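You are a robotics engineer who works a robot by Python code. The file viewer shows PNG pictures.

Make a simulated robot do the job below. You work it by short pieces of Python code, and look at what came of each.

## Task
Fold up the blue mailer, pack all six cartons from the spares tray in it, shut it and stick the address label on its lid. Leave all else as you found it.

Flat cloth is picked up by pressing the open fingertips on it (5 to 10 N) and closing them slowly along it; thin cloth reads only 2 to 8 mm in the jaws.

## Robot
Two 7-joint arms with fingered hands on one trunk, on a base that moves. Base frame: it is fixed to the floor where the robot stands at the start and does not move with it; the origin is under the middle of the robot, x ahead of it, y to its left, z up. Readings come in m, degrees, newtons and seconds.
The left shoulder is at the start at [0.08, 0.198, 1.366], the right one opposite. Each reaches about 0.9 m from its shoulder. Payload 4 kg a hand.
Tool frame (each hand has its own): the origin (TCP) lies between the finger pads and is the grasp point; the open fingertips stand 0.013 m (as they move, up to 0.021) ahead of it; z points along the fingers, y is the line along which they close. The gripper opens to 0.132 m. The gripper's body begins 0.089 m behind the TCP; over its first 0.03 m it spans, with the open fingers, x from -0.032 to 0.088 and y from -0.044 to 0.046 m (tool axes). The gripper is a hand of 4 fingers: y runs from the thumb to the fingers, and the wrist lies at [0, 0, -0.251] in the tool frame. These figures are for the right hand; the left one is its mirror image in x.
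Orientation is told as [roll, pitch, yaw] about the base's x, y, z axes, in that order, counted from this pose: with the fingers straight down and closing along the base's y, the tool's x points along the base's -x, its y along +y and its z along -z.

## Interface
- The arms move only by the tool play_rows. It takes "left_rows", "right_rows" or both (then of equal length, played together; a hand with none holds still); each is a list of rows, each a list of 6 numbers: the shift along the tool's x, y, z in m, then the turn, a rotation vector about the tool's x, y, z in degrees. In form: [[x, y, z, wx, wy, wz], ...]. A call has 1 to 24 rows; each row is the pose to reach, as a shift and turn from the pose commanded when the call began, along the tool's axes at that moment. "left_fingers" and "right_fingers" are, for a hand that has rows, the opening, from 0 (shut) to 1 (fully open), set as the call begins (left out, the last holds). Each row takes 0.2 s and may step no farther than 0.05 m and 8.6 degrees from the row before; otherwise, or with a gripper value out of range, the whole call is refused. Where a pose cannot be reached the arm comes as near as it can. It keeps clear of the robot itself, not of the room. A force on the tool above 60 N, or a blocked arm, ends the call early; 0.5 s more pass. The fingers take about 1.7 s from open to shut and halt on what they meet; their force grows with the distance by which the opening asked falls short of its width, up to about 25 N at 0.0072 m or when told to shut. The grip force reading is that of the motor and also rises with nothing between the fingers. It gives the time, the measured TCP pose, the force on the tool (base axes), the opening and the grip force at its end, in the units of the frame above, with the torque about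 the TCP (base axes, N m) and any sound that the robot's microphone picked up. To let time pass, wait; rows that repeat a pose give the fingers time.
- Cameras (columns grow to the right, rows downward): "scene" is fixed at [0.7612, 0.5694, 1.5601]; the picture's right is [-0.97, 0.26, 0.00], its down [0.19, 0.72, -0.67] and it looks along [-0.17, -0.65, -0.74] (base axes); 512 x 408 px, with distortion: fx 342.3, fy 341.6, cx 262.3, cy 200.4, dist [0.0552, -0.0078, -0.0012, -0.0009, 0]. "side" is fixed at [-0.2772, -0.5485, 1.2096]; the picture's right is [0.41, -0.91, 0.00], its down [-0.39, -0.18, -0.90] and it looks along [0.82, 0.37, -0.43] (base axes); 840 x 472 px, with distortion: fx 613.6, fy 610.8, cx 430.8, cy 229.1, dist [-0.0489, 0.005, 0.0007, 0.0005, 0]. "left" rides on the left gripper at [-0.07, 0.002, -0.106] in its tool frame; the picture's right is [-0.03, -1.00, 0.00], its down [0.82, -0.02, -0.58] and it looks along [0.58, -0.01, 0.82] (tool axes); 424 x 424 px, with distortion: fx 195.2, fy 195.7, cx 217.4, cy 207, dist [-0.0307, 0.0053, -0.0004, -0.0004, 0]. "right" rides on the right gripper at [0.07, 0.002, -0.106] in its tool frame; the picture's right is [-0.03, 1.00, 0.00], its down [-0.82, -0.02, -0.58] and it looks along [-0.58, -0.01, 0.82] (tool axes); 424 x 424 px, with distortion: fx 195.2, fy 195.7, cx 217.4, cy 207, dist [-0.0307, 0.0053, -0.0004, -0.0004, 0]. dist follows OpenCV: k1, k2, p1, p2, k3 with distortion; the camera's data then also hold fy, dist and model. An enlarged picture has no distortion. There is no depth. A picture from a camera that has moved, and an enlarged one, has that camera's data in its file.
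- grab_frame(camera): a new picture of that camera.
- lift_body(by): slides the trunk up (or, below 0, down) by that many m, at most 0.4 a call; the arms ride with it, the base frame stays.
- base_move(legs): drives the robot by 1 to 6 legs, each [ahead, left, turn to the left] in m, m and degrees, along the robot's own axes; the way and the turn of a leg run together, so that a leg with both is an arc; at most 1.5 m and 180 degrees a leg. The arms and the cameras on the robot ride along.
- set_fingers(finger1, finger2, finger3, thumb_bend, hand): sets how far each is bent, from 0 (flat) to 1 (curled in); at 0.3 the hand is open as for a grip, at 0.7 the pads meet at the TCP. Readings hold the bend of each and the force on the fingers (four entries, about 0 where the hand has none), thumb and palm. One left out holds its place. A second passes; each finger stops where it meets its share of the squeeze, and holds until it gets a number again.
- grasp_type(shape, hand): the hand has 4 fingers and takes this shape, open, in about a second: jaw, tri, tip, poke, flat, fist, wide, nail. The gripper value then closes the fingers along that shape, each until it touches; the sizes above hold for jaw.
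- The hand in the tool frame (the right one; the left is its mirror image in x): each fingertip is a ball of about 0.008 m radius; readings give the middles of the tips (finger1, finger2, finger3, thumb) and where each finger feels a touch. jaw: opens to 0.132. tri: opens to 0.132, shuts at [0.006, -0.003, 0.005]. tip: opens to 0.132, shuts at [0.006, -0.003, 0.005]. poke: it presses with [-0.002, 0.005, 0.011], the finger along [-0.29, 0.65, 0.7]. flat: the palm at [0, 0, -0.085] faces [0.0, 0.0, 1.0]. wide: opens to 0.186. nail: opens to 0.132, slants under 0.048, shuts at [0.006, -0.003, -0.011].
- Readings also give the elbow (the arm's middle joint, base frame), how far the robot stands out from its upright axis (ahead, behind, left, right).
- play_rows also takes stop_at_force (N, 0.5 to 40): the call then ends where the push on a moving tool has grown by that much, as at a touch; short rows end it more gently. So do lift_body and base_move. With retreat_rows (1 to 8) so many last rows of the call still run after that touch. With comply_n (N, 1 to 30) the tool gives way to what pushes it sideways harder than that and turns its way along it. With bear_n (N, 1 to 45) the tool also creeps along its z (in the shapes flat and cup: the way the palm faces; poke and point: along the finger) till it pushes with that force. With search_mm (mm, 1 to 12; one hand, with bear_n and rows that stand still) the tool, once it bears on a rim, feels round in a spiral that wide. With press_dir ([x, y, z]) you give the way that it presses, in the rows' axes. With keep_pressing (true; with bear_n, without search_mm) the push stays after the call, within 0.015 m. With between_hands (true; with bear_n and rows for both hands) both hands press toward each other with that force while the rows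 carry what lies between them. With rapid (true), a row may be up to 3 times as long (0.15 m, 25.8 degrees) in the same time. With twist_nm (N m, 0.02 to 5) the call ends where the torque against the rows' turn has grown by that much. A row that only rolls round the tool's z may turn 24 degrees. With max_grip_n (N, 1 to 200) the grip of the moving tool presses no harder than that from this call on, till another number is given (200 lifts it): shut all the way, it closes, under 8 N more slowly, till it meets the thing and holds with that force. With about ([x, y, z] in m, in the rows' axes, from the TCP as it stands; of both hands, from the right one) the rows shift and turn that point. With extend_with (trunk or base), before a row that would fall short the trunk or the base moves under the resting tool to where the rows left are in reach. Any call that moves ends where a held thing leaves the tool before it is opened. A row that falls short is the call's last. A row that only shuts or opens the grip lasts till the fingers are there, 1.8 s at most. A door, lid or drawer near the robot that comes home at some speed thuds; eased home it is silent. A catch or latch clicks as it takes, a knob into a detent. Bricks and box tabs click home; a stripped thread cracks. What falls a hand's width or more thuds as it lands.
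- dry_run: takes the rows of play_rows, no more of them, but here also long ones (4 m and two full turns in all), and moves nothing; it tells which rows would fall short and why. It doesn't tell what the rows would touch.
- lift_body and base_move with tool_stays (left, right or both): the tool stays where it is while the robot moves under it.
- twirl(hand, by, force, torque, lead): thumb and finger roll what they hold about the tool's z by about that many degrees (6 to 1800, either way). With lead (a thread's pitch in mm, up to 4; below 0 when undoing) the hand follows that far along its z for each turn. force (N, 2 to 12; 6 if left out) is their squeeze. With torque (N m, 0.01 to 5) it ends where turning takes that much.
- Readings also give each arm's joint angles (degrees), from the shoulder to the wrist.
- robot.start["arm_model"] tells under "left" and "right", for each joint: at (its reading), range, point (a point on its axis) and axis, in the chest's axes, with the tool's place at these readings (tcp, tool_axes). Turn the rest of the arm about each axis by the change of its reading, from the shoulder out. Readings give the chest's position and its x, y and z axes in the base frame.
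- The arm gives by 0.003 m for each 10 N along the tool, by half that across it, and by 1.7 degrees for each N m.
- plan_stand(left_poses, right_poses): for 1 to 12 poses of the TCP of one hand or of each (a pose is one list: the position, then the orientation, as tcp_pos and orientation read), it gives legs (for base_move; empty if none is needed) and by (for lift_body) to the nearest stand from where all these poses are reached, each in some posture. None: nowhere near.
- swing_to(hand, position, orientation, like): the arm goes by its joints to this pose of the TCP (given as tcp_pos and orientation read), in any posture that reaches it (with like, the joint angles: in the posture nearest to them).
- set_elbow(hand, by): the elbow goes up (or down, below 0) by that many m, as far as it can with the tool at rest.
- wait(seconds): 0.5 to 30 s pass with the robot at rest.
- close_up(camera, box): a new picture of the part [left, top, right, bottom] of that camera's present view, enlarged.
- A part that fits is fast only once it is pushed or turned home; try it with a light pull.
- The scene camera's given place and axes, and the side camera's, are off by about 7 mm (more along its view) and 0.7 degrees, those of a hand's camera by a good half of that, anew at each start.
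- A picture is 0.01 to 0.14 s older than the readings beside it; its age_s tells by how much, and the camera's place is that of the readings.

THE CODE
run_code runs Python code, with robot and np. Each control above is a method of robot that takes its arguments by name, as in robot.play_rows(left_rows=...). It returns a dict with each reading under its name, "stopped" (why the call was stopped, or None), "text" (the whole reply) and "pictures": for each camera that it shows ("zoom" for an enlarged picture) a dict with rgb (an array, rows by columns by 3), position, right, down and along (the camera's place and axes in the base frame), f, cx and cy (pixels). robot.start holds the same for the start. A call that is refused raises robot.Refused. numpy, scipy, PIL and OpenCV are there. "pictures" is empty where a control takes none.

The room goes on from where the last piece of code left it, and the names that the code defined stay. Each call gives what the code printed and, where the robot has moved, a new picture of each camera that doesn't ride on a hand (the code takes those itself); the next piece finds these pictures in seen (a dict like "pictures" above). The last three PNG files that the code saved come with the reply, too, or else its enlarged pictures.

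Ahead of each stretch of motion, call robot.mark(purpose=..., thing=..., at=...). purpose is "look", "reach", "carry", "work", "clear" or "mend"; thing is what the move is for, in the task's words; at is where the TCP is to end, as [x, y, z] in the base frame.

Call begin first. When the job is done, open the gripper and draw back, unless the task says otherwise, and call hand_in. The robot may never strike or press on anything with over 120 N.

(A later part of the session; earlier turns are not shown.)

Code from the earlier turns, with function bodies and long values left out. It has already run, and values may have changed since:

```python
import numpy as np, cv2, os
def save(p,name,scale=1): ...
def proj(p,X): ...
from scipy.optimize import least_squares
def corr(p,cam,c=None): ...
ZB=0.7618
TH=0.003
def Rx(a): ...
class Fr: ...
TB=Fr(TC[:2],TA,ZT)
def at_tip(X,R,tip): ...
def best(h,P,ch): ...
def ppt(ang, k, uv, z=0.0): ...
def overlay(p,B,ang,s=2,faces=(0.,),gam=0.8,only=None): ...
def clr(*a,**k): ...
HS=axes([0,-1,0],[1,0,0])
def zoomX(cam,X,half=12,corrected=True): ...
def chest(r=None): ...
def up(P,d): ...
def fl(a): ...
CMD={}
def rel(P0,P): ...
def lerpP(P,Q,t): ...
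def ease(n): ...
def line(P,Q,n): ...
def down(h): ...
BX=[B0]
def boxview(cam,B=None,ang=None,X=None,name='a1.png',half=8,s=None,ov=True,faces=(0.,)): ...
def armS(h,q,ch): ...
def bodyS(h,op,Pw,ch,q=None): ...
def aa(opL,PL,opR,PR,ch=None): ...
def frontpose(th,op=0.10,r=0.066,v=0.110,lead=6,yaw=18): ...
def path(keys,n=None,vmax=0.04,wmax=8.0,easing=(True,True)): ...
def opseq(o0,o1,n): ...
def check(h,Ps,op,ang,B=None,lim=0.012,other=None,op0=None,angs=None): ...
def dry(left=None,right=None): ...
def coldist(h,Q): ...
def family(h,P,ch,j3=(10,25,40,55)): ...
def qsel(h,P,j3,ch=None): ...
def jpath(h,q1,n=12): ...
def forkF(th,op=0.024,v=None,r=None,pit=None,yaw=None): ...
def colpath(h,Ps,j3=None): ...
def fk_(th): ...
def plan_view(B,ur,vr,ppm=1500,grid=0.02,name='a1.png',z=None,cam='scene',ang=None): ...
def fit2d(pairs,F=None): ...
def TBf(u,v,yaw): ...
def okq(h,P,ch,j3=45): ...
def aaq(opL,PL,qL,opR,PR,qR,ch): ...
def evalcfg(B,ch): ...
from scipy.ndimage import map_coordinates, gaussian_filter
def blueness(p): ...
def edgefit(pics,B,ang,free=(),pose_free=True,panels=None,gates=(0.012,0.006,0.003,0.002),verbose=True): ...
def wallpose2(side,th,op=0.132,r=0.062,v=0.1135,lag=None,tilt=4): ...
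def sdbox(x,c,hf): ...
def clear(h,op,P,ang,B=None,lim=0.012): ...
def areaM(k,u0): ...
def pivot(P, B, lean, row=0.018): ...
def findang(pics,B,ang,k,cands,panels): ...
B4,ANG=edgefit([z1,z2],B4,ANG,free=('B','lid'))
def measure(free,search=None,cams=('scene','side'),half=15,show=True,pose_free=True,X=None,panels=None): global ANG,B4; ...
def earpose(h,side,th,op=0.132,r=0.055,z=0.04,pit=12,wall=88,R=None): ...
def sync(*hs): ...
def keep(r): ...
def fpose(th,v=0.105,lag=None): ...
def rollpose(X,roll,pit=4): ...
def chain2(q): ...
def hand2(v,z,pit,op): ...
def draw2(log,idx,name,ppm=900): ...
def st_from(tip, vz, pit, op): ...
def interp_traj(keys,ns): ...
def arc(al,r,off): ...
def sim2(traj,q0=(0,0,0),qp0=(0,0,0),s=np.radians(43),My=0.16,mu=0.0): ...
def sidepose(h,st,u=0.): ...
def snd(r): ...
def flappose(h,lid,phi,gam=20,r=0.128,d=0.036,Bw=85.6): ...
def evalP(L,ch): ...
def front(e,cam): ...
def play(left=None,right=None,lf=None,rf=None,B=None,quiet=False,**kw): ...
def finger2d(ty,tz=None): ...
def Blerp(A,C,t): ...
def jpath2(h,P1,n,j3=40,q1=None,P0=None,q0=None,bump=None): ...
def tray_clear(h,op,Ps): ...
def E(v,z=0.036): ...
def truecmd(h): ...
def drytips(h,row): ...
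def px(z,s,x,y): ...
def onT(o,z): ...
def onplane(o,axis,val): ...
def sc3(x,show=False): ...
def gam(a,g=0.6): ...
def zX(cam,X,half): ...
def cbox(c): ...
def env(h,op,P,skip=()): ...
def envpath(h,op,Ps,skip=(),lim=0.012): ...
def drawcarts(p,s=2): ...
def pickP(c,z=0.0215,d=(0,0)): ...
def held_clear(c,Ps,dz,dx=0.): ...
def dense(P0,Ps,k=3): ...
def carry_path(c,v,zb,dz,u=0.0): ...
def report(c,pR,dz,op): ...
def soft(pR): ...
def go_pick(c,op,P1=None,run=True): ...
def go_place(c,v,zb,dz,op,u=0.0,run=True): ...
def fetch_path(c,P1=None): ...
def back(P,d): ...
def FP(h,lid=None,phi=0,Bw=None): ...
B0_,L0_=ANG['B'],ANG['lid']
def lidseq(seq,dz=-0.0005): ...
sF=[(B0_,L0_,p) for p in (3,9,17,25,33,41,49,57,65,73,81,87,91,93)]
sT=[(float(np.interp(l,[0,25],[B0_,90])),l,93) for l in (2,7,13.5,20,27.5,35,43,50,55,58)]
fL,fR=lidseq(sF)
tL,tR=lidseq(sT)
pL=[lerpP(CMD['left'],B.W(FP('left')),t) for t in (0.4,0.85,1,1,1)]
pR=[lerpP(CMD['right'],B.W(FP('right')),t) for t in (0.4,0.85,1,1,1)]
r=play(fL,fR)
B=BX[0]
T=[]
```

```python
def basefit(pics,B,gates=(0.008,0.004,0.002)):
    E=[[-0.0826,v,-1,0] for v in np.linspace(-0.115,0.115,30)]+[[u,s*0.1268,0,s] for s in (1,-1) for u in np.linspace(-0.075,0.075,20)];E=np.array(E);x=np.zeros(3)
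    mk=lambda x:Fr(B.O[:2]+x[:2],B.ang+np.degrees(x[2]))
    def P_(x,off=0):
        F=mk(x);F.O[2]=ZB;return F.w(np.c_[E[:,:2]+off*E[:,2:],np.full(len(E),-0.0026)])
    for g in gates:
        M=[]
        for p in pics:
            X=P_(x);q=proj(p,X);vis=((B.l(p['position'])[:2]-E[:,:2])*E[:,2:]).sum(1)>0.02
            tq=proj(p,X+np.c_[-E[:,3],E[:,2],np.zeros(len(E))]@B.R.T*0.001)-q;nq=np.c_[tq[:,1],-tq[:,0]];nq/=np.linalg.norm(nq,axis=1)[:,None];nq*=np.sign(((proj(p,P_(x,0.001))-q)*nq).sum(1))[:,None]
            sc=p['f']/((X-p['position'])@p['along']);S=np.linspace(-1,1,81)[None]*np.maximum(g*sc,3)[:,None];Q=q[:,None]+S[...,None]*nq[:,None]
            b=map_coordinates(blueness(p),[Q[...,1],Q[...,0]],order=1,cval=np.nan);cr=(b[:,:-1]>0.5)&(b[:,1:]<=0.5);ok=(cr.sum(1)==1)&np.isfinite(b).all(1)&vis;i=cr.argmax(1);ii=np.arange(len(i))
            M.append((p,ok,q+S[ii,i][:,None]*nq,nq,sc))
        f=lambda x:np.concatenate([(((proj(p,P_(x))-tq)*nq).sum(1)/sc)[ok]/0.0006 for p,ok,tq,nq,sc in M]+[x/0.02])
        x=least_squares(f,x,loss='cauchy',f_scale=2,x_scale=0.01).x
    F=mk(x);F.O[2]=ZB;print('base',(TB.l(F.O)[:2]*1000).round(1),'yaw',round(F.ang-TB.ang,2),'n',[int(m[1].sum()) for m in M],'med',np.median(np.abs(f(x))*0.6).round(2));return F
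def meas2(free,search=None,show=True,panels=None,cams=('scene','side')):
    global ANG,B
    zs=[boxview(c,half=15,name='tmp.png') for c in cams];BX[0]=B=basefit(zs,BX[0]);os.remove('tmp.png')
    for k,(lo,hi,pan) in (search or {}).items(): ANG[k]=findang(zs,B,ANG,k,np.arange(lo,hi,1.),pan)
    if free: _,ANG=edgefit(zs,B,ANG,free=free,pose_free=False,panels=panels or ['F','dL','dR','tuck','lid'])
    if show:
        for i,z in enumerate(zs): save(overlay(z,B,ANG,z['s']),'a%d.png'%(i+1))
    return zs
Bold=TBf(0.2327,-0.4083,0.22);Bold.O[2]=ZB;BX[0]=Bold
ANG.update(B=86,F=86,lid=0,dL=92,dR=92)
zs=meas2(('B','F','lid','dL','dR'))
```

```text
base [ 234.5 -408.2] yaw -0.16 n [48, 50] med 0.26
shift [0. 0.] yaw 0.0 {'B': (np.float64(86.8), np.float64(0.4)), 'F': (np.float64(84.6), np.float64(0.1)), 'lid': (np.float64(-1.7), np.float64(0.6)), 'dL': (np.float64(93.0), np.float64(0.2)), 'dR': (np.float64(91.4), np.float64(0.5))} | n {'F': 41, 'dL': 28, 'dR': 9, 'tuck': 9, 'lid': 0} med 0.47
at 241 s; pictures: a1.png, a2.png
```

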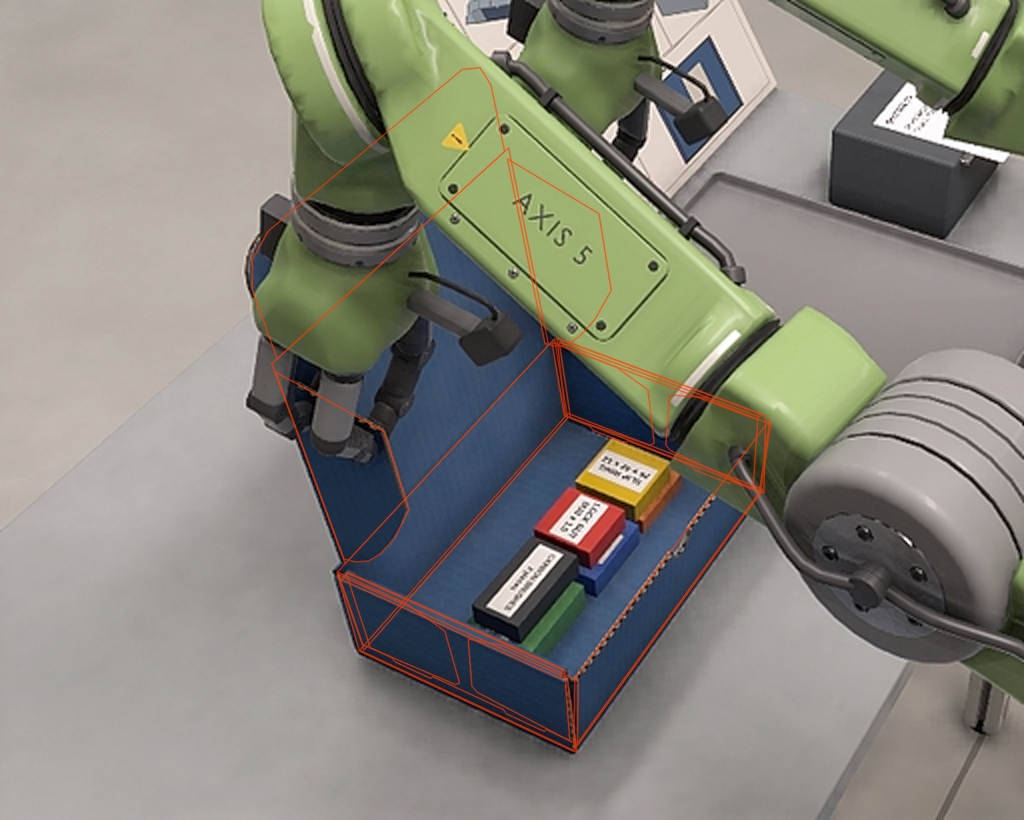

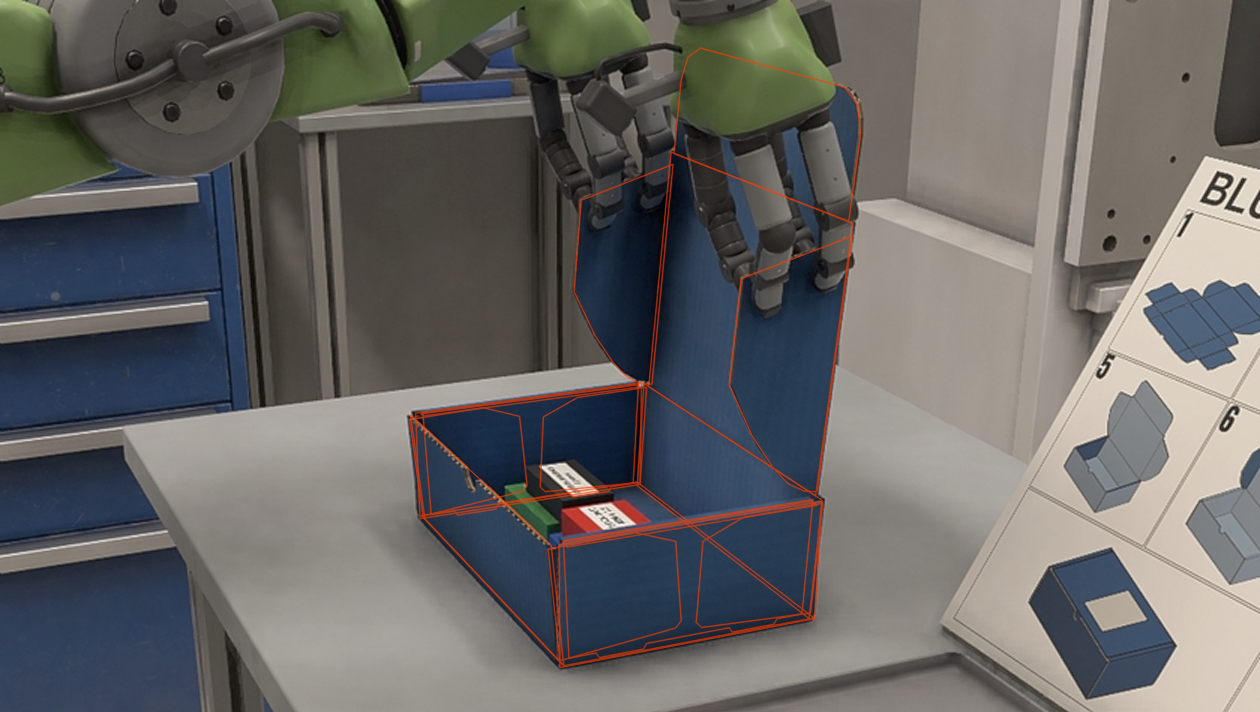

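```python
Bk=B;B=Bold
sT=[(float(np.interp(l,[0,25],[B0_,90])),l,92.5) for l in (2,6.5,12.5,18.5,25,32,39.5,46.5,52,55.5,57)]
tL,tR=lidseq(sT);B=Bk
robot.mark(purpose='work',thing='blue mailer: tilt the lid with the dust flaps inside',at=fl(tR[-1][0]))
r=play(tL,tR)
ANG.update(B=90,lid=57)
zs=meas2(('B','F','lid'),{'lid':(45,65,['tuck'])})
T=[]
for h in ('left','right'):
    p=corr(robot.grab_frame(camera=h)['pictures'][h],h);T.append(cv2.resize(gam(p['rgb'],.8),None,fx=1.7,fy=1.7))
save(np.hstack(T),'r.png')
```

```text
L [-51.8 112.8 114.2] z [ 0.97  0.02 -0.23] F [-0.7 -0.8  1.2] M [ 0.12 -0.03  0.  ] op 0.0002 grip 25.0 ff [22.4, 24.7, 21.5, 0.0, 24.4, 0.1] q [-18 -43  40  95 -44 -28 -28]
R [ -50.3 -113.3  113.8] z [ 0.97 -0.01 -0.22] F [-1.7  0.9  1.7] M [-0.06 -0.02  0.01] op 0.0011 grip 25.0 ff [23.0, 25.6, 23.9, 0.1, 24.3, 0.0] q [-27 -40  40  92 -51 -36 -16]
t 244.7 chest z 1.252
base [ 233.8 -408.2] yaw 0.09 n [32, 50] med 0.23
shift [0. 0.] yaw 0.0 {'B': (np.float64(91.7), np.float64(0.2)), 'F': (np.float64(85.5), np.float64(0.2)), 'lid': (np.float64(55.1), np.float64(0.3))} | n {'F': 15, 'dL': 10, 'dR': 2, 'tuck': 73, 'lid': 2} med 0.35
at 245 s; pictures: scene, side, a1.png, a2.png, r.png
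```

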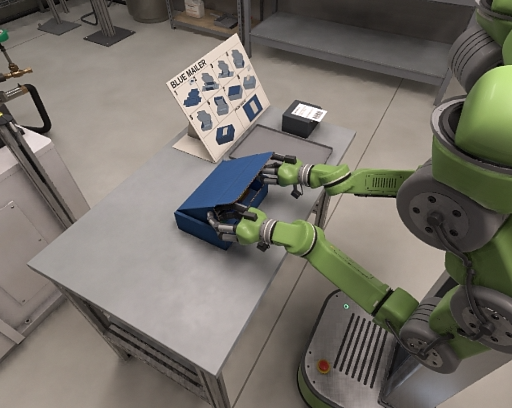

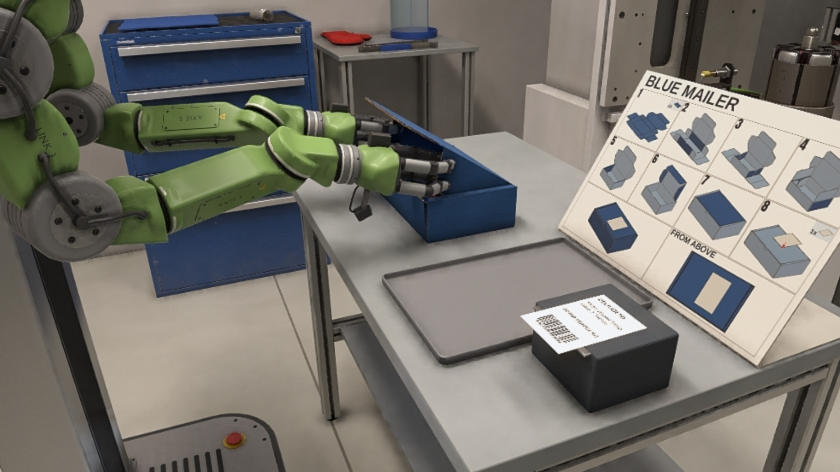

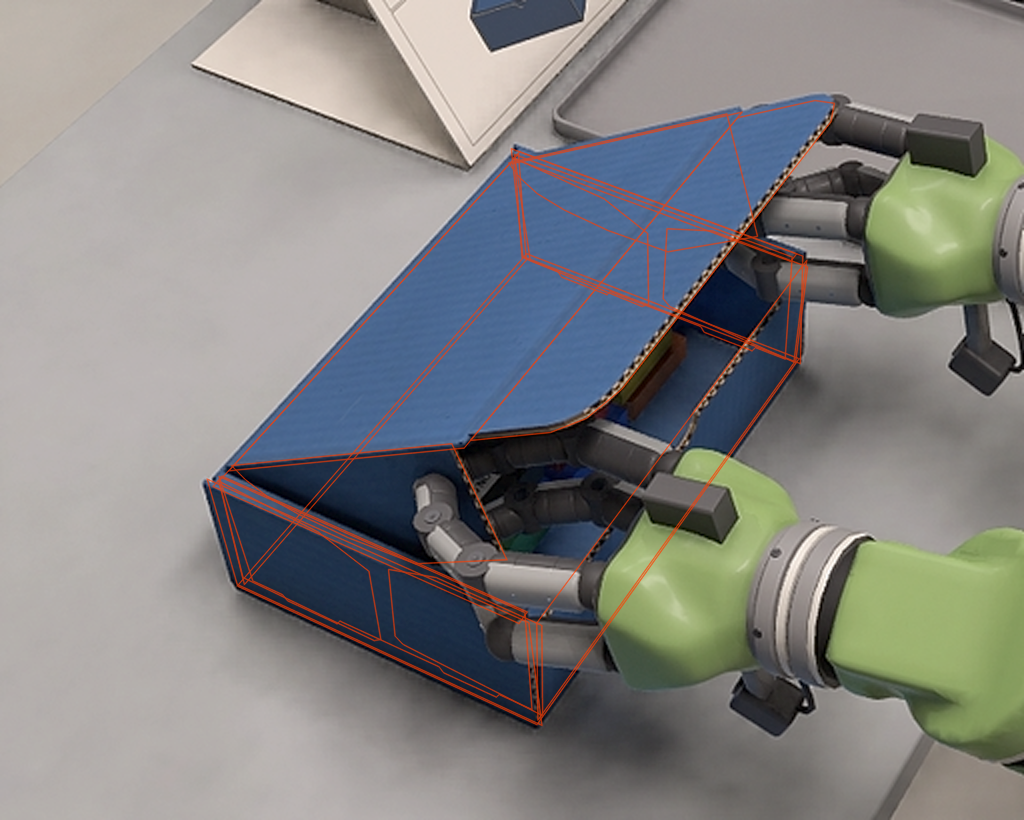

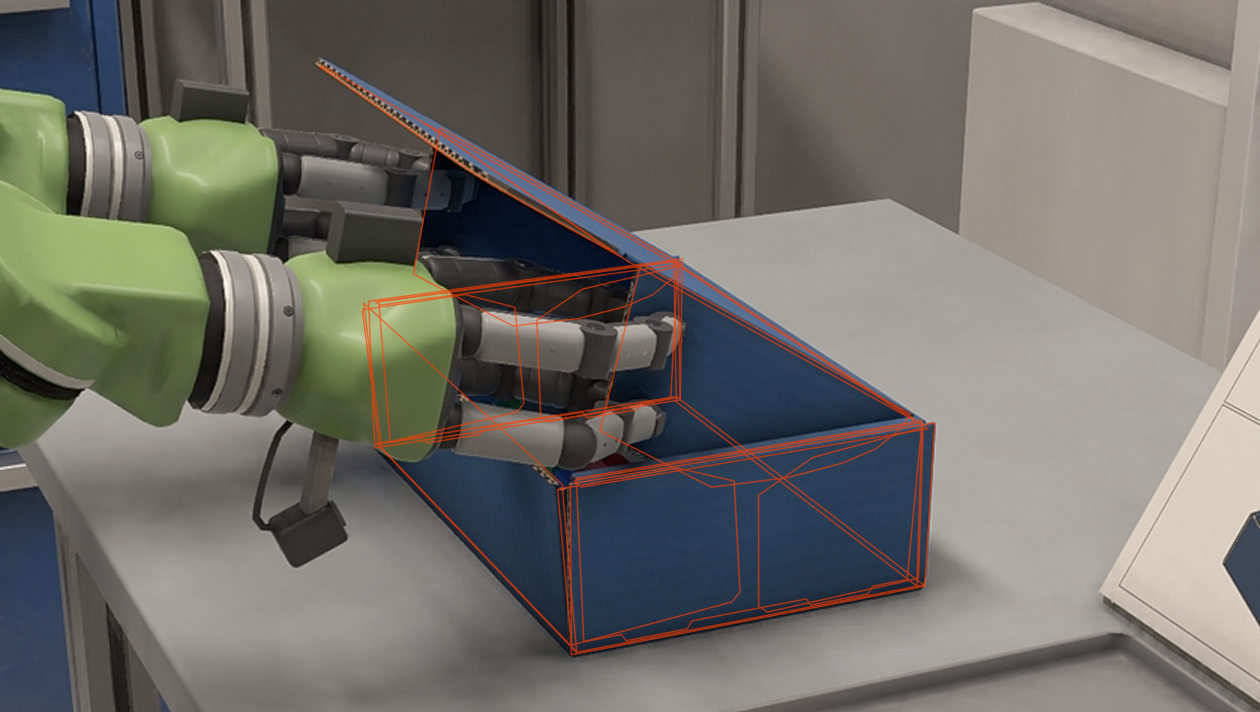

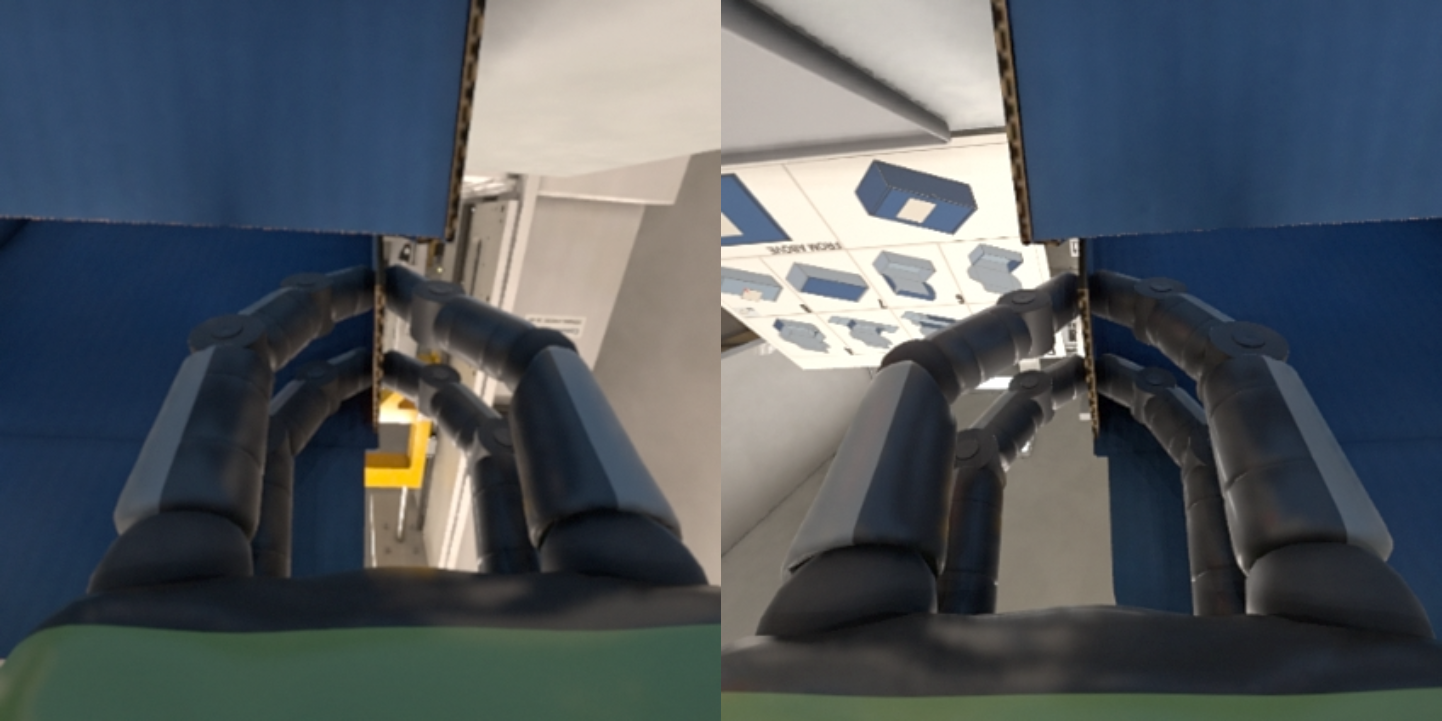

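```python
pL=[CMD['left']]+[back(CMD['left'],d) for d in (0.004,0.022,0.04,0.048)];pR=[CMD['right']]+[back(CMD['right'],d) for d in (0.004,0.022,0.04,0.048)]
dry(pL,pR)
robot.mark(purpose='clear',thing="dust flaps of the blue mailer's lid",at=fl(pR[-1][0]))
r=play([CMD['left']]+pL,[CMD['right']]+pR,lf=0.026,rf=0.026)
ANG.update(B=89,dL=88,dR=88)
zs=meas2(('B','F','lid'),{'lid':(10,62,['tuck'])})
```

```text
DRY: every row is in reach
left fingertips at the last pose, as now bent (base frame): [[0.693, 0.012, 0.868], [0.701, 0.008, 0.903], [0.708, 0.018, 0.903], [0.7, 0.021, 0.867]]
right fingertips at the last pose, as now bent (base frame): [[0.549, -0.144, 0.868], [0.556, -0.151, 0.903], [0.547, -0.159, 0.903], [0.54, -0.154, 0.868]]
L [-96.  112.9 124.5] z [ 0.97  0.02 -0.23] F [0.4 0.2 1.3] M [ 0.02 -0.01 -0.03] op 0.0267 grip 0.0 ff [0.0, 0.0, 0.0, 0.0, 0.1, 0.0] q [-23 -50  36 105 -50 -32 -19]
R [ -96.2 -113.2  123.5] z [ 0.97 -0.01 -0.23] F [ 0.2 -0.2 -0.2] M [ 0.04 -0.01  0.01] op 0.028 grip 0.1 ff [0.1, 0.1, 0.1, 0.0, 0.1, 0.0] q [-34 -48  39 101 -54 -43  -8]
t 247.5 chest z 1.252
base [ 235.2 -408.2] yaw 0.12 n [36, 48] med 0.21
shift [0. 0.] yaw 0.0 {'B': (np.float64(92.0), np.float64(0.2)), 'F': (np.float64(85.2), np.float64(0.1)), 'lid': (np.float64(39.8), np.float64(0.3))} | n {'F': 24, 'dL': 28, 'dR': 13, 'tuck': 53, 'lid': 2} med 0.46
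at 248 s; pictures: scene, side, a1.png, a2.png
```

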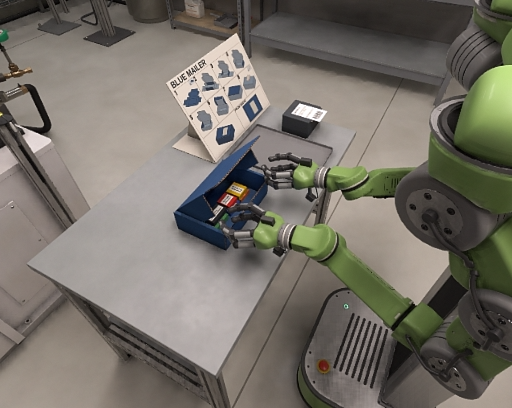

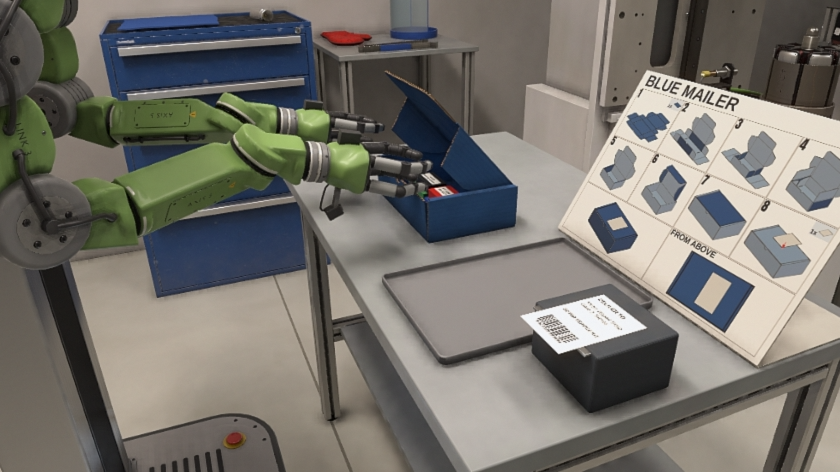

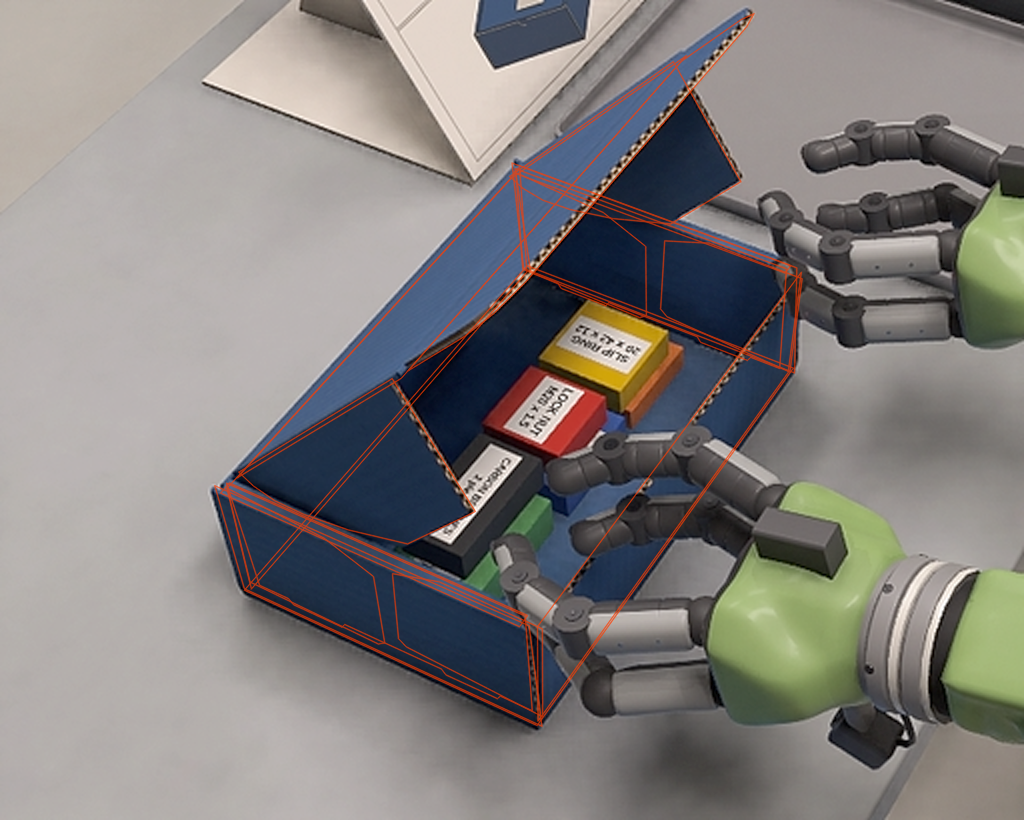

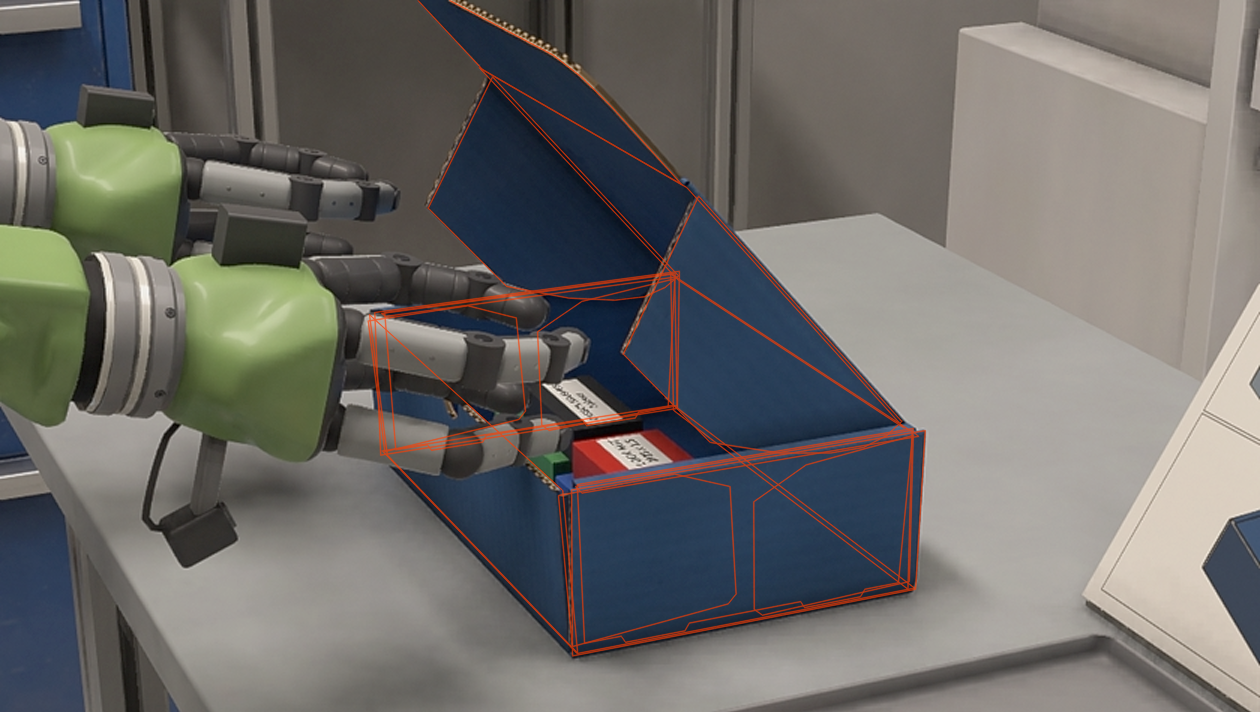

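```python
BW=91.5;VT=0.012
def A_(be,th,Bw=None): Bw=Bw or BW;return dict(ANG,B=Bw,lid=180-Bw-be,tuck=th,dL=89,dR=89)
def tuckpose(be,th,e,rho=0.056,v=None):
    X=ppt(A_(be,th),'tuck',[0.3165+rho,VT if v is None else v],-TH/2)[0];return at_tip(X,front(e,-1),[0,0,0.005])
def straddle(be,th,e,op,rho=0.04,v=None):
    X=ppt(A_(be,th),'tuck',[0.3165+rho,VT if v is None else v],-TH-0.008)[0];return at_tip(X,front(e,-1),[0,op/2+0.008,0.005])
def info(h,P,j3s=(40,65,90)):
    m,Q=best(h,B.W(P),chest());return (P[0]*1000).round().tolist(),int(m[1]),Q[1].round().astype(int).tolist(),[int(coldist(h,np.radians(qsel(h,B.W(P),j)))*1000) for j in j3s]
be0=180-ANG['B']-ANG['lid'];print(be0,front(0,-1))
print(info('right',back(tuckpose(be0,0,be0-12),0.035)))
for be,th,e in [(be0,0,be0-12),(45,15,20),(43,30,5),(41.5,50,-14),(40.5,70,-27),(40,82,-32)]:
    P=tuckpose(be,th,e);print((be,th,e),info('right',P),clr('right',0.003,P,A_(be,th),B,0.03))
for be,th,e in [(42,45,50),(40,80,50),(35,103,55),(23,103,55),(15,100,60)]:
    P=straddle(be,th,e,0.043);print((be,th,e),info('right',P),clr('right',0.043,P,A_(be,th),B,0.012))
for pit in (25,35):
    HP=at_tip([-0.045,0.127,0.0765+0.008],Rx(pit)@HS,[0,0.026/2+0.008,0.005]);print(info('left',HP),[clr('left',0.026,HP,A_(b_,t_),B,0.012) for b_,t_ in ((48,0),(20,103),(0,90))])
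```

```text
48.16852818362438 [[ 0.  0.  1.]
 [-1.  0.  0.]
 [ 0. -1.  0.]]
([-96.0, 12.0, 258.0], 42, [-48, -17, 50, 104, 1, -115, -111], [157, 158, 170])
(np.float64(48.16852818362438), 0, np.float64(36.16852818362438)) ([-68.0, 12.0, 237.0], 43, [-44, -12, 42, 103, 1, -109, -115], [155, 153, 161]) {'tuck': (-0.4, 'f+1-1.3')}
(45, 15, 20) ([-86.0, 12.0, 216.0], 40, [-52, -25, 41, 104, -28, -83, -109], [161, 162, 160]) {'tuck': (-0.3, 'f+1-1.3')}
(43, 30, 5) ([-97.0, 12.0, 196.0], 37, [-55, -28, 34, 98, -56, -68, -91], [161, 161, 161]) {'tuck': (-0.3, 'f+1-1.3')}
(41.5, 50, -14) ([-100.0, 12.0, 170.0], 37, [-55, -29, 37, 74, -92, -68, -54], [161, 162, 169]) {'tuck': (-0.2, 'f+1-1.3')}
(40.5, 70, -27) ([-95.0, 12.0, 148.0], 46, [-51, -20, 36, 52, -109, -82, -27], [159, 161, 160]) {'F': (21.1, 'f+1+1.0'), 'tuck': (-0.2, 'f+1+1.3')}
(40, 82, -32) ([-89.0, 12.0, 136.0], 41, [-48, -12, 31, 43, -113, -90, -16], [156, 156, 156]) {'F': (4.6, 'f+1+1.0'), 'tuck': (-0.3, 'f+1+1.3'), 'table': (1.1, 'wrist')}
(42, 45, 50) ([-60.0, 12.0, 211.0], 39, [-39, -5, 45, 94, 19, -124, -109], [160, 148, 146]) {'tuck': (-0.3, 'f+1+1.3')}
(40, 80, 50) ([-60.0, 12.0, 181.0], 47, [-39, -10, 48, 90, 15, -116, -112], [156, 147, 147]) {'lid': (11.6, 'f+1-1.3'), 'tuck': (-0.3, 'f+1+1.3')}
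(35, 103, 55) ([-54.0, 12.0, 153.0], 46, [-37, -7, 45, 87, 19, -117, -111], [157, 146, 143]) {'lid': (4.6, 'f+1-1.3'), 'tuck': (-0.3, 'f+1+1.3')}
(23, 103, 55) ([-62.0, 12.0, 120.0], 48, [-38, -12, 47, 84, 15, -109, -113], [154, 145, 145]) {'lid': (-0.8, 'f+1-1.3'), 'tuck': (-0.2, 'f+1+1.3')}
(15, 100, 60) ([-64.0, 12.0, 95.0], 48, [-36, -10, 47, 79, 19, -111, -112], [155, 144, 142]) {'F': (-5.8, 'f+1+1.3'), 'lid': (-8.2, 'f+1-1.3'), 'tuck': (-0.2, 'f+1+1.3')}
([-45.0, 140.0, 68.0], 27, [23, 16, 33, 34, 112, -136, -55], [207, 211, 211]) [{'eFL': (4.9, 'f-1+1.3'), 'oL': (2.2, 'f+1+1.3'), 'sL': (0.7, 'f+1+1.3'), 'iL': (3.4, 'f+1+1.3'), 'dL': (2.6, 'f+1+1.2')}, {'eFL': (4.9, 'f-1+1.3'), 'oL': (2.2, 'f+1+1.3'), 'sL': (0.7, 'f+1+1.3'), 'iL': (3.4, 'f+1+1.3'), 'lid': (9.6, 'f+1+1.1'), 'dL': (1.5, 'f-1+1.3'), 'tuck': (11.7, 'f-1+1.3')}, {'eFL': (4.9, 'f-1+1.3'), 'oL': (2.2, 'f+1+1.3'), 'sL': (0.7, 'f+1+1.3'), 'iL': (3.4, 'f+1+1.3'), 'lid': (6.7, 'f+1+1.3'), 'dL': (6.6, 'f+1+1.3')}]
([-45.0, 143.0, 70.0], 29, [20, 9, 45, 35, 103, -134, -53], [194, 190, 191]) [{'eFL': (4.9, 'f-1+1.3'), 'oL': (2.1, 'f+1+1.3'), 'sL': (0.7, 'f+1+1.3'), 'iL': (3.4, 'f+1+1.3'), 'dL': (1.6, 'f+1+1.2')}, {'eFL': (4.9, 'f-1+1.3'), 'oL': (2.1, 'f+1+1.3'), 'sL': (0.7, 'f+1+1.3'), 'iL': (3.4, 'f+1+1.3'), 'lid': (5.5, 'f+1+1.1'), 'dL': (1.6, 'f-1+1.3'), 'tuck': (11.5, 'f-1+1.2')}, {'eFL': (4.9, 'f-1+1.3'), 'oL': (2.1, 'f+1+1.3'), 'sL': (0.7, 'f+1+1.3'), 'iL': (3.4, 'f+1+1.3'), 'lid': (6.7, 'f+1+1.3'), 'dL': (6.6, 'f+1+1.3')}]
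at 248 s; pictures: none, as the robot has not moved
```

```python
z1=zoomX('scene',B.w(np.array([[-0.08,-0.118,0],[0.075,-0.118,0.0]])),3);save(gam(z1['rgb'],0.55),'a1.png',2.6)
z2=zoomX('side',B.w(np.array([[-0.09,-0.13,0.06],[-0.05,-0.115,0.085]])),3);z3=zoomX('side',B.w(np.array([[0.05,-0.13,0.06],[0.09,-0.115,0.085]])),3)
save(np.vstack([gam(z2['rgb'],0.7),gam(z3['rgb'],0.7)]),'a2.png',1.2)
z4=zoomX('scene',B.w(np.array([[-0.095,0.135,0.05],[-0.06,0.115,0.085]])),4);save(gam(z4['rgb'],0.7),'a3.png',2)
```

```text
at 248 s; pictures: a1.png, a2.png, a3.png
```

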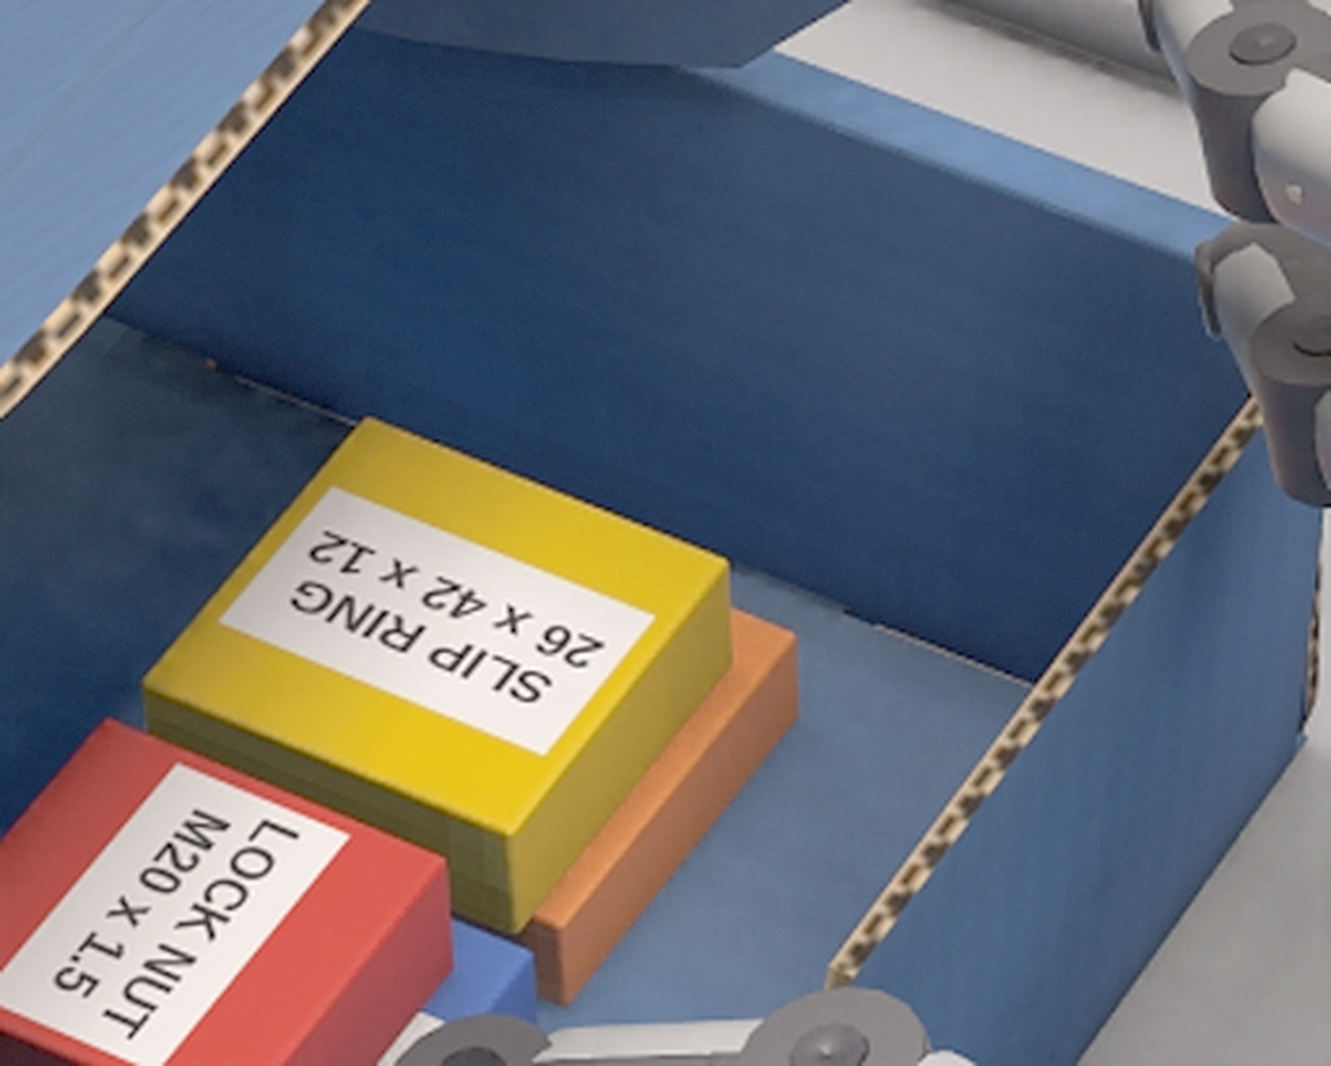

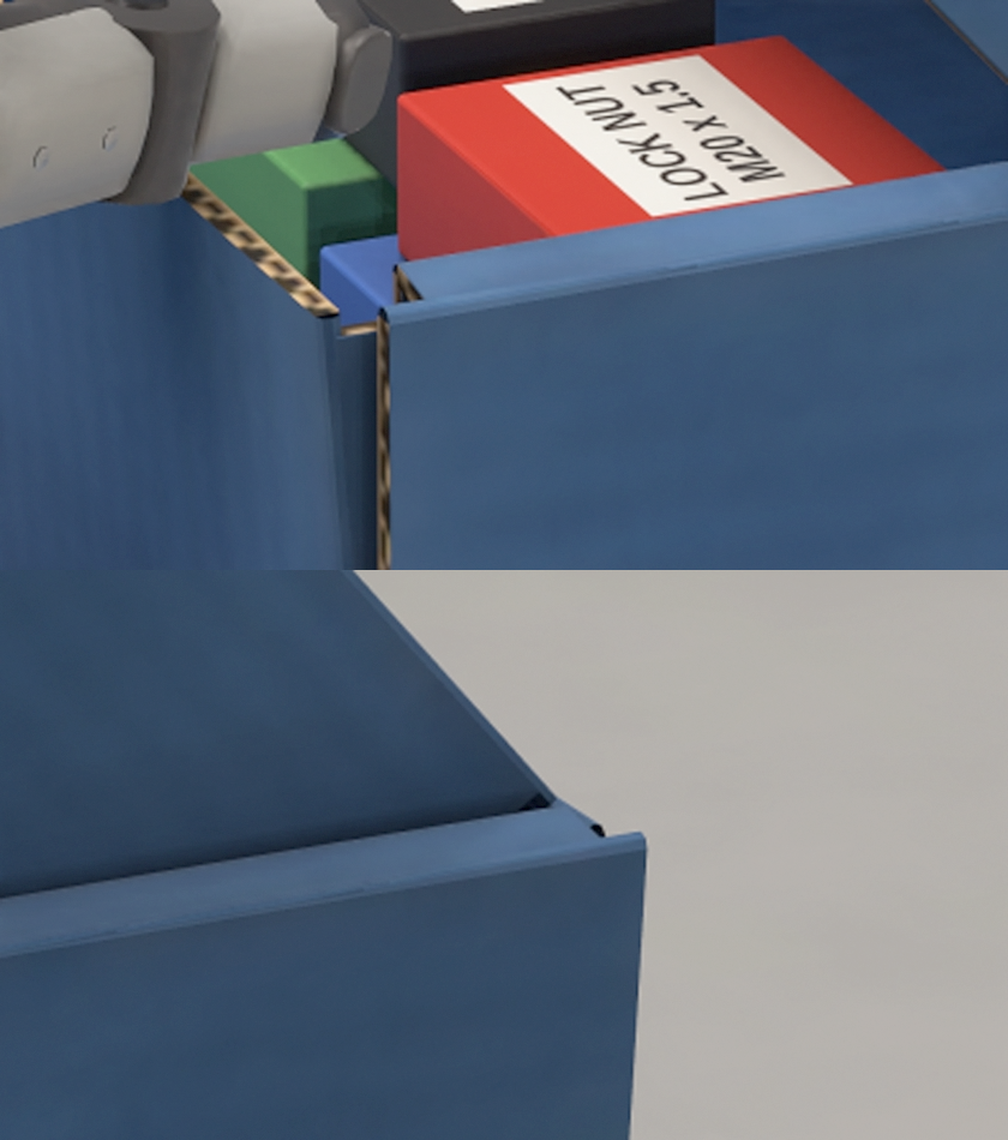

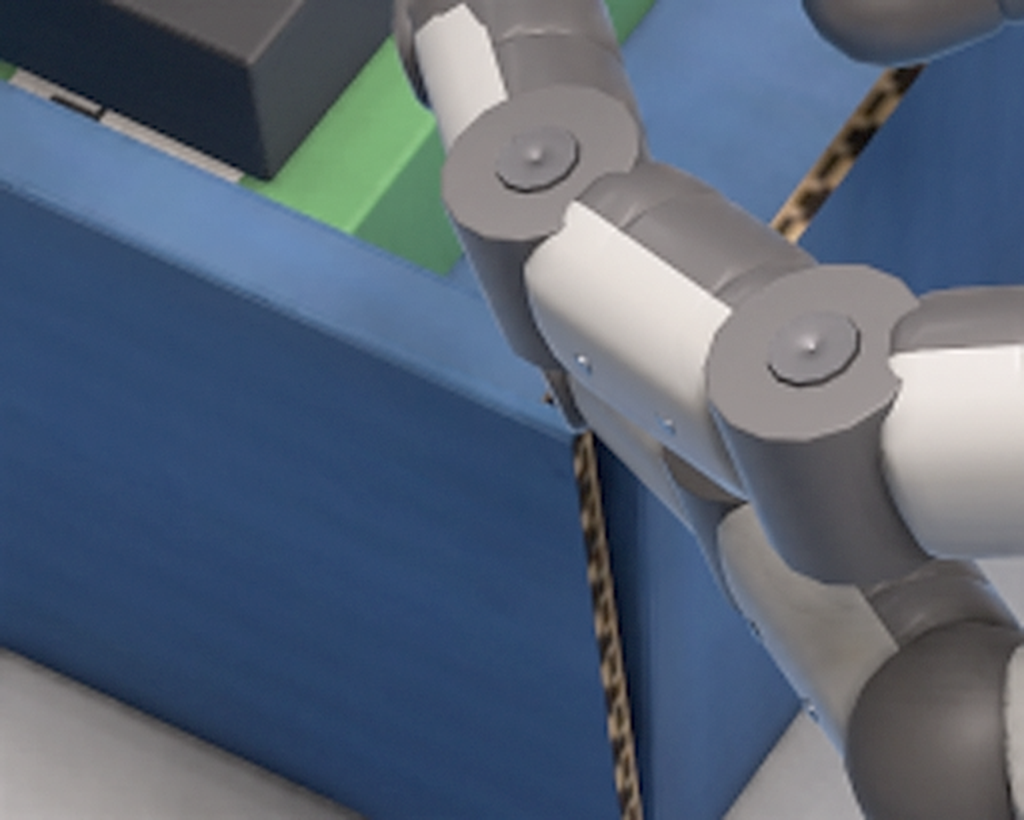

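```python
def rimpts(side,o,t,u):
    a={'o'+side:o,'s'+side:90-t+(90-o),'i'+side:90+t};sv=1 if side=='L' else -1
    return B.w(np.array([ppt(a,'o'+side,[u,sv*0.2013],-TH/2)[0],ppt(a,'s'+side,[u,sv*0.2077],-TH/2)[0]]))
for nm,z,s,side,u in (('side/right',z2,1.2,'R',-0.04),('scene/left',z4,2,'L',-0.045)):
    sc=z['f']/((B.w([u,0.125*(1 if side=='L' else -1),0.075])-z['position'])@z['along'])*s/1000;print(nm,'px/mm',sc)
    for o in (90,87):
        for t in (0,10,20,30):
            q=(proj(z,rimpts(side,o,t,u))+.5)*s-.5;q2=(proj(z,rimpts(side,o,t,u+0.01))+.5)*s-.5;sl=(q2[0,1]-q[0,1])/(q2[0,0]-q[0,0]);x0=round(q[0,0],-2)
            print('  ',o,t,'at x',x0,'outer hinge y',round(q[0,1]+sl*(x0-q[0,0])),'far silhouette y',round(q[1,1]+sl*(x0-q[1,0])-1.5*sc*np.hypot(1,sl)))
def prof(z,s,x,y0,y1):
    a=cv2.resize(z['rgb'],None,fx=s,fy=s,interpolation=cv2.INTER_CUBIC);return [(y,a[y,x-2:x+3].mean(0).round().astype(int).tolist()) for y in range(y0,y1,4)]
print(prof(z2,1.2,800,190,290));print(prof(z4,2,200,150,320))
```

```text
side/right px/mm 10.969087787583424
   90 0 at x 800.0 outer hinge y 247 far silhouette y 201
   90 10 at x 800.0 outer hinge y 247 far silhouette y 190
   90 20 at x 800.0 outer hinge y 247 far silhouette y 181
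   90 30 at x 800.0 outer hinge y 247 far silhouette y 173
   87 0 at x 800.0 outer hinge y 266 far silhouette y 220
   87 10 at x 800.0 outer hinge y 266 far silhouette y 210
   87 20 at x 800.0 outer hinge y 266 far silhouette y 200
   87 30 at x 800.0 outer hinge y 266 far silhouette y 192
scene/left px/mm 11.701881613010611
   90 0 at x 200.0 outer hinge y 255 far silhouette y 165
   90 10 at x 200.0 outer hinge y 255 far silhouette y 159
   90 20 at x 200.0 outer hinge y 255 far silhouette y 155
   90 30 at x 200.0 outer hinge y 255 far silhouette y 153
   87 0 at x 200.0 outer hinge y 300 far silhouette y 209
   87 10 at x 200.0 outer hinge y 300 far silhouette y 203
   87 20 at x 200.0 outer hinge y 300 far silhouette y 199
   87 30 at x 200.0 outer hinge y 300 far silhouette y 198
[(190, [230, 213, 198]), (194, [127, 51, 56]), (198, [77, 104, 143]), (202, [74, 108, 149]), (206, [75, 108, 152]), (210, [75, 107, 150]), (214, [73, 107, 151]), (218, [74, 107, 152]), (222, [75, 107, 151]), (226, [75, 107, 149]), (230, [75, 106, 150]), (234, [74, 106, 148]), (238, [72, 103, 144]), (242, [70, 101, 142]), (246, [54, 86, 125]), (250, [47, 71, 103]), (254, [47, 67, 98]), (258, [35, 53, 79]), (262, [35, 53, 80]), (266, [35, 54, 80]), (270, [35, 56, 81]), (274, [36, 55, 81]), (278, [35, 55, 81]), (282, [36, 55, 82]), (286, [35, 56, 82])]
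[(150, [26, 29, 34]), (154, [97, 93, 92]), (158, [133, 125, 119]), (162, [137, 128, 122]), (166, [132, 134, 143]), (170, [74, 96, 135]), (174, [66, 96, 145]), (178, [72, 103, 150]), (182, [74, 106, 153]), (186, [73, 106, 153]), (190, [74, 108, 155]), (194, [74, 108, 157]), (198, [75, 108, 157]), (202, [75, 108, 158]), (206, [74, 108, 158]), (210, [75, 109, 159]), (214, [75, 108, 157]), (218, [75, 108, 156]), (222, [75, 108, 157]), (226, [73, 106, 155]), (230, [74, 107, 156]), (234, [73, 108, 155]), (238, [73, 107, 155]), (242, [74, 108, 155]), (246, [73, 105, 153]), (250, [75, 105, 151]), (254, [75, 104, 149]), (258, [72, 101, 145]), (262, [68, 96, 140]), (266, [59, 88, 129]), (270, [48, 73, 110]), (274, [44, 65, 98]), (278, [30, 48, 77]), (282, [23, 41, 69]), (286, [27, 44, 73]), (290, [26, 43, 73]), (294, [27, 44, 74]), (298, [27, 44, 73]), (302, [26, 43, 73]), (306, [25, 42, 74]), (310, [25, 42, 73]), (314, [25, 42, 73]), (318, [25, 43, 75])]
at 248 s; pictures: none, as the robot has not moved
```

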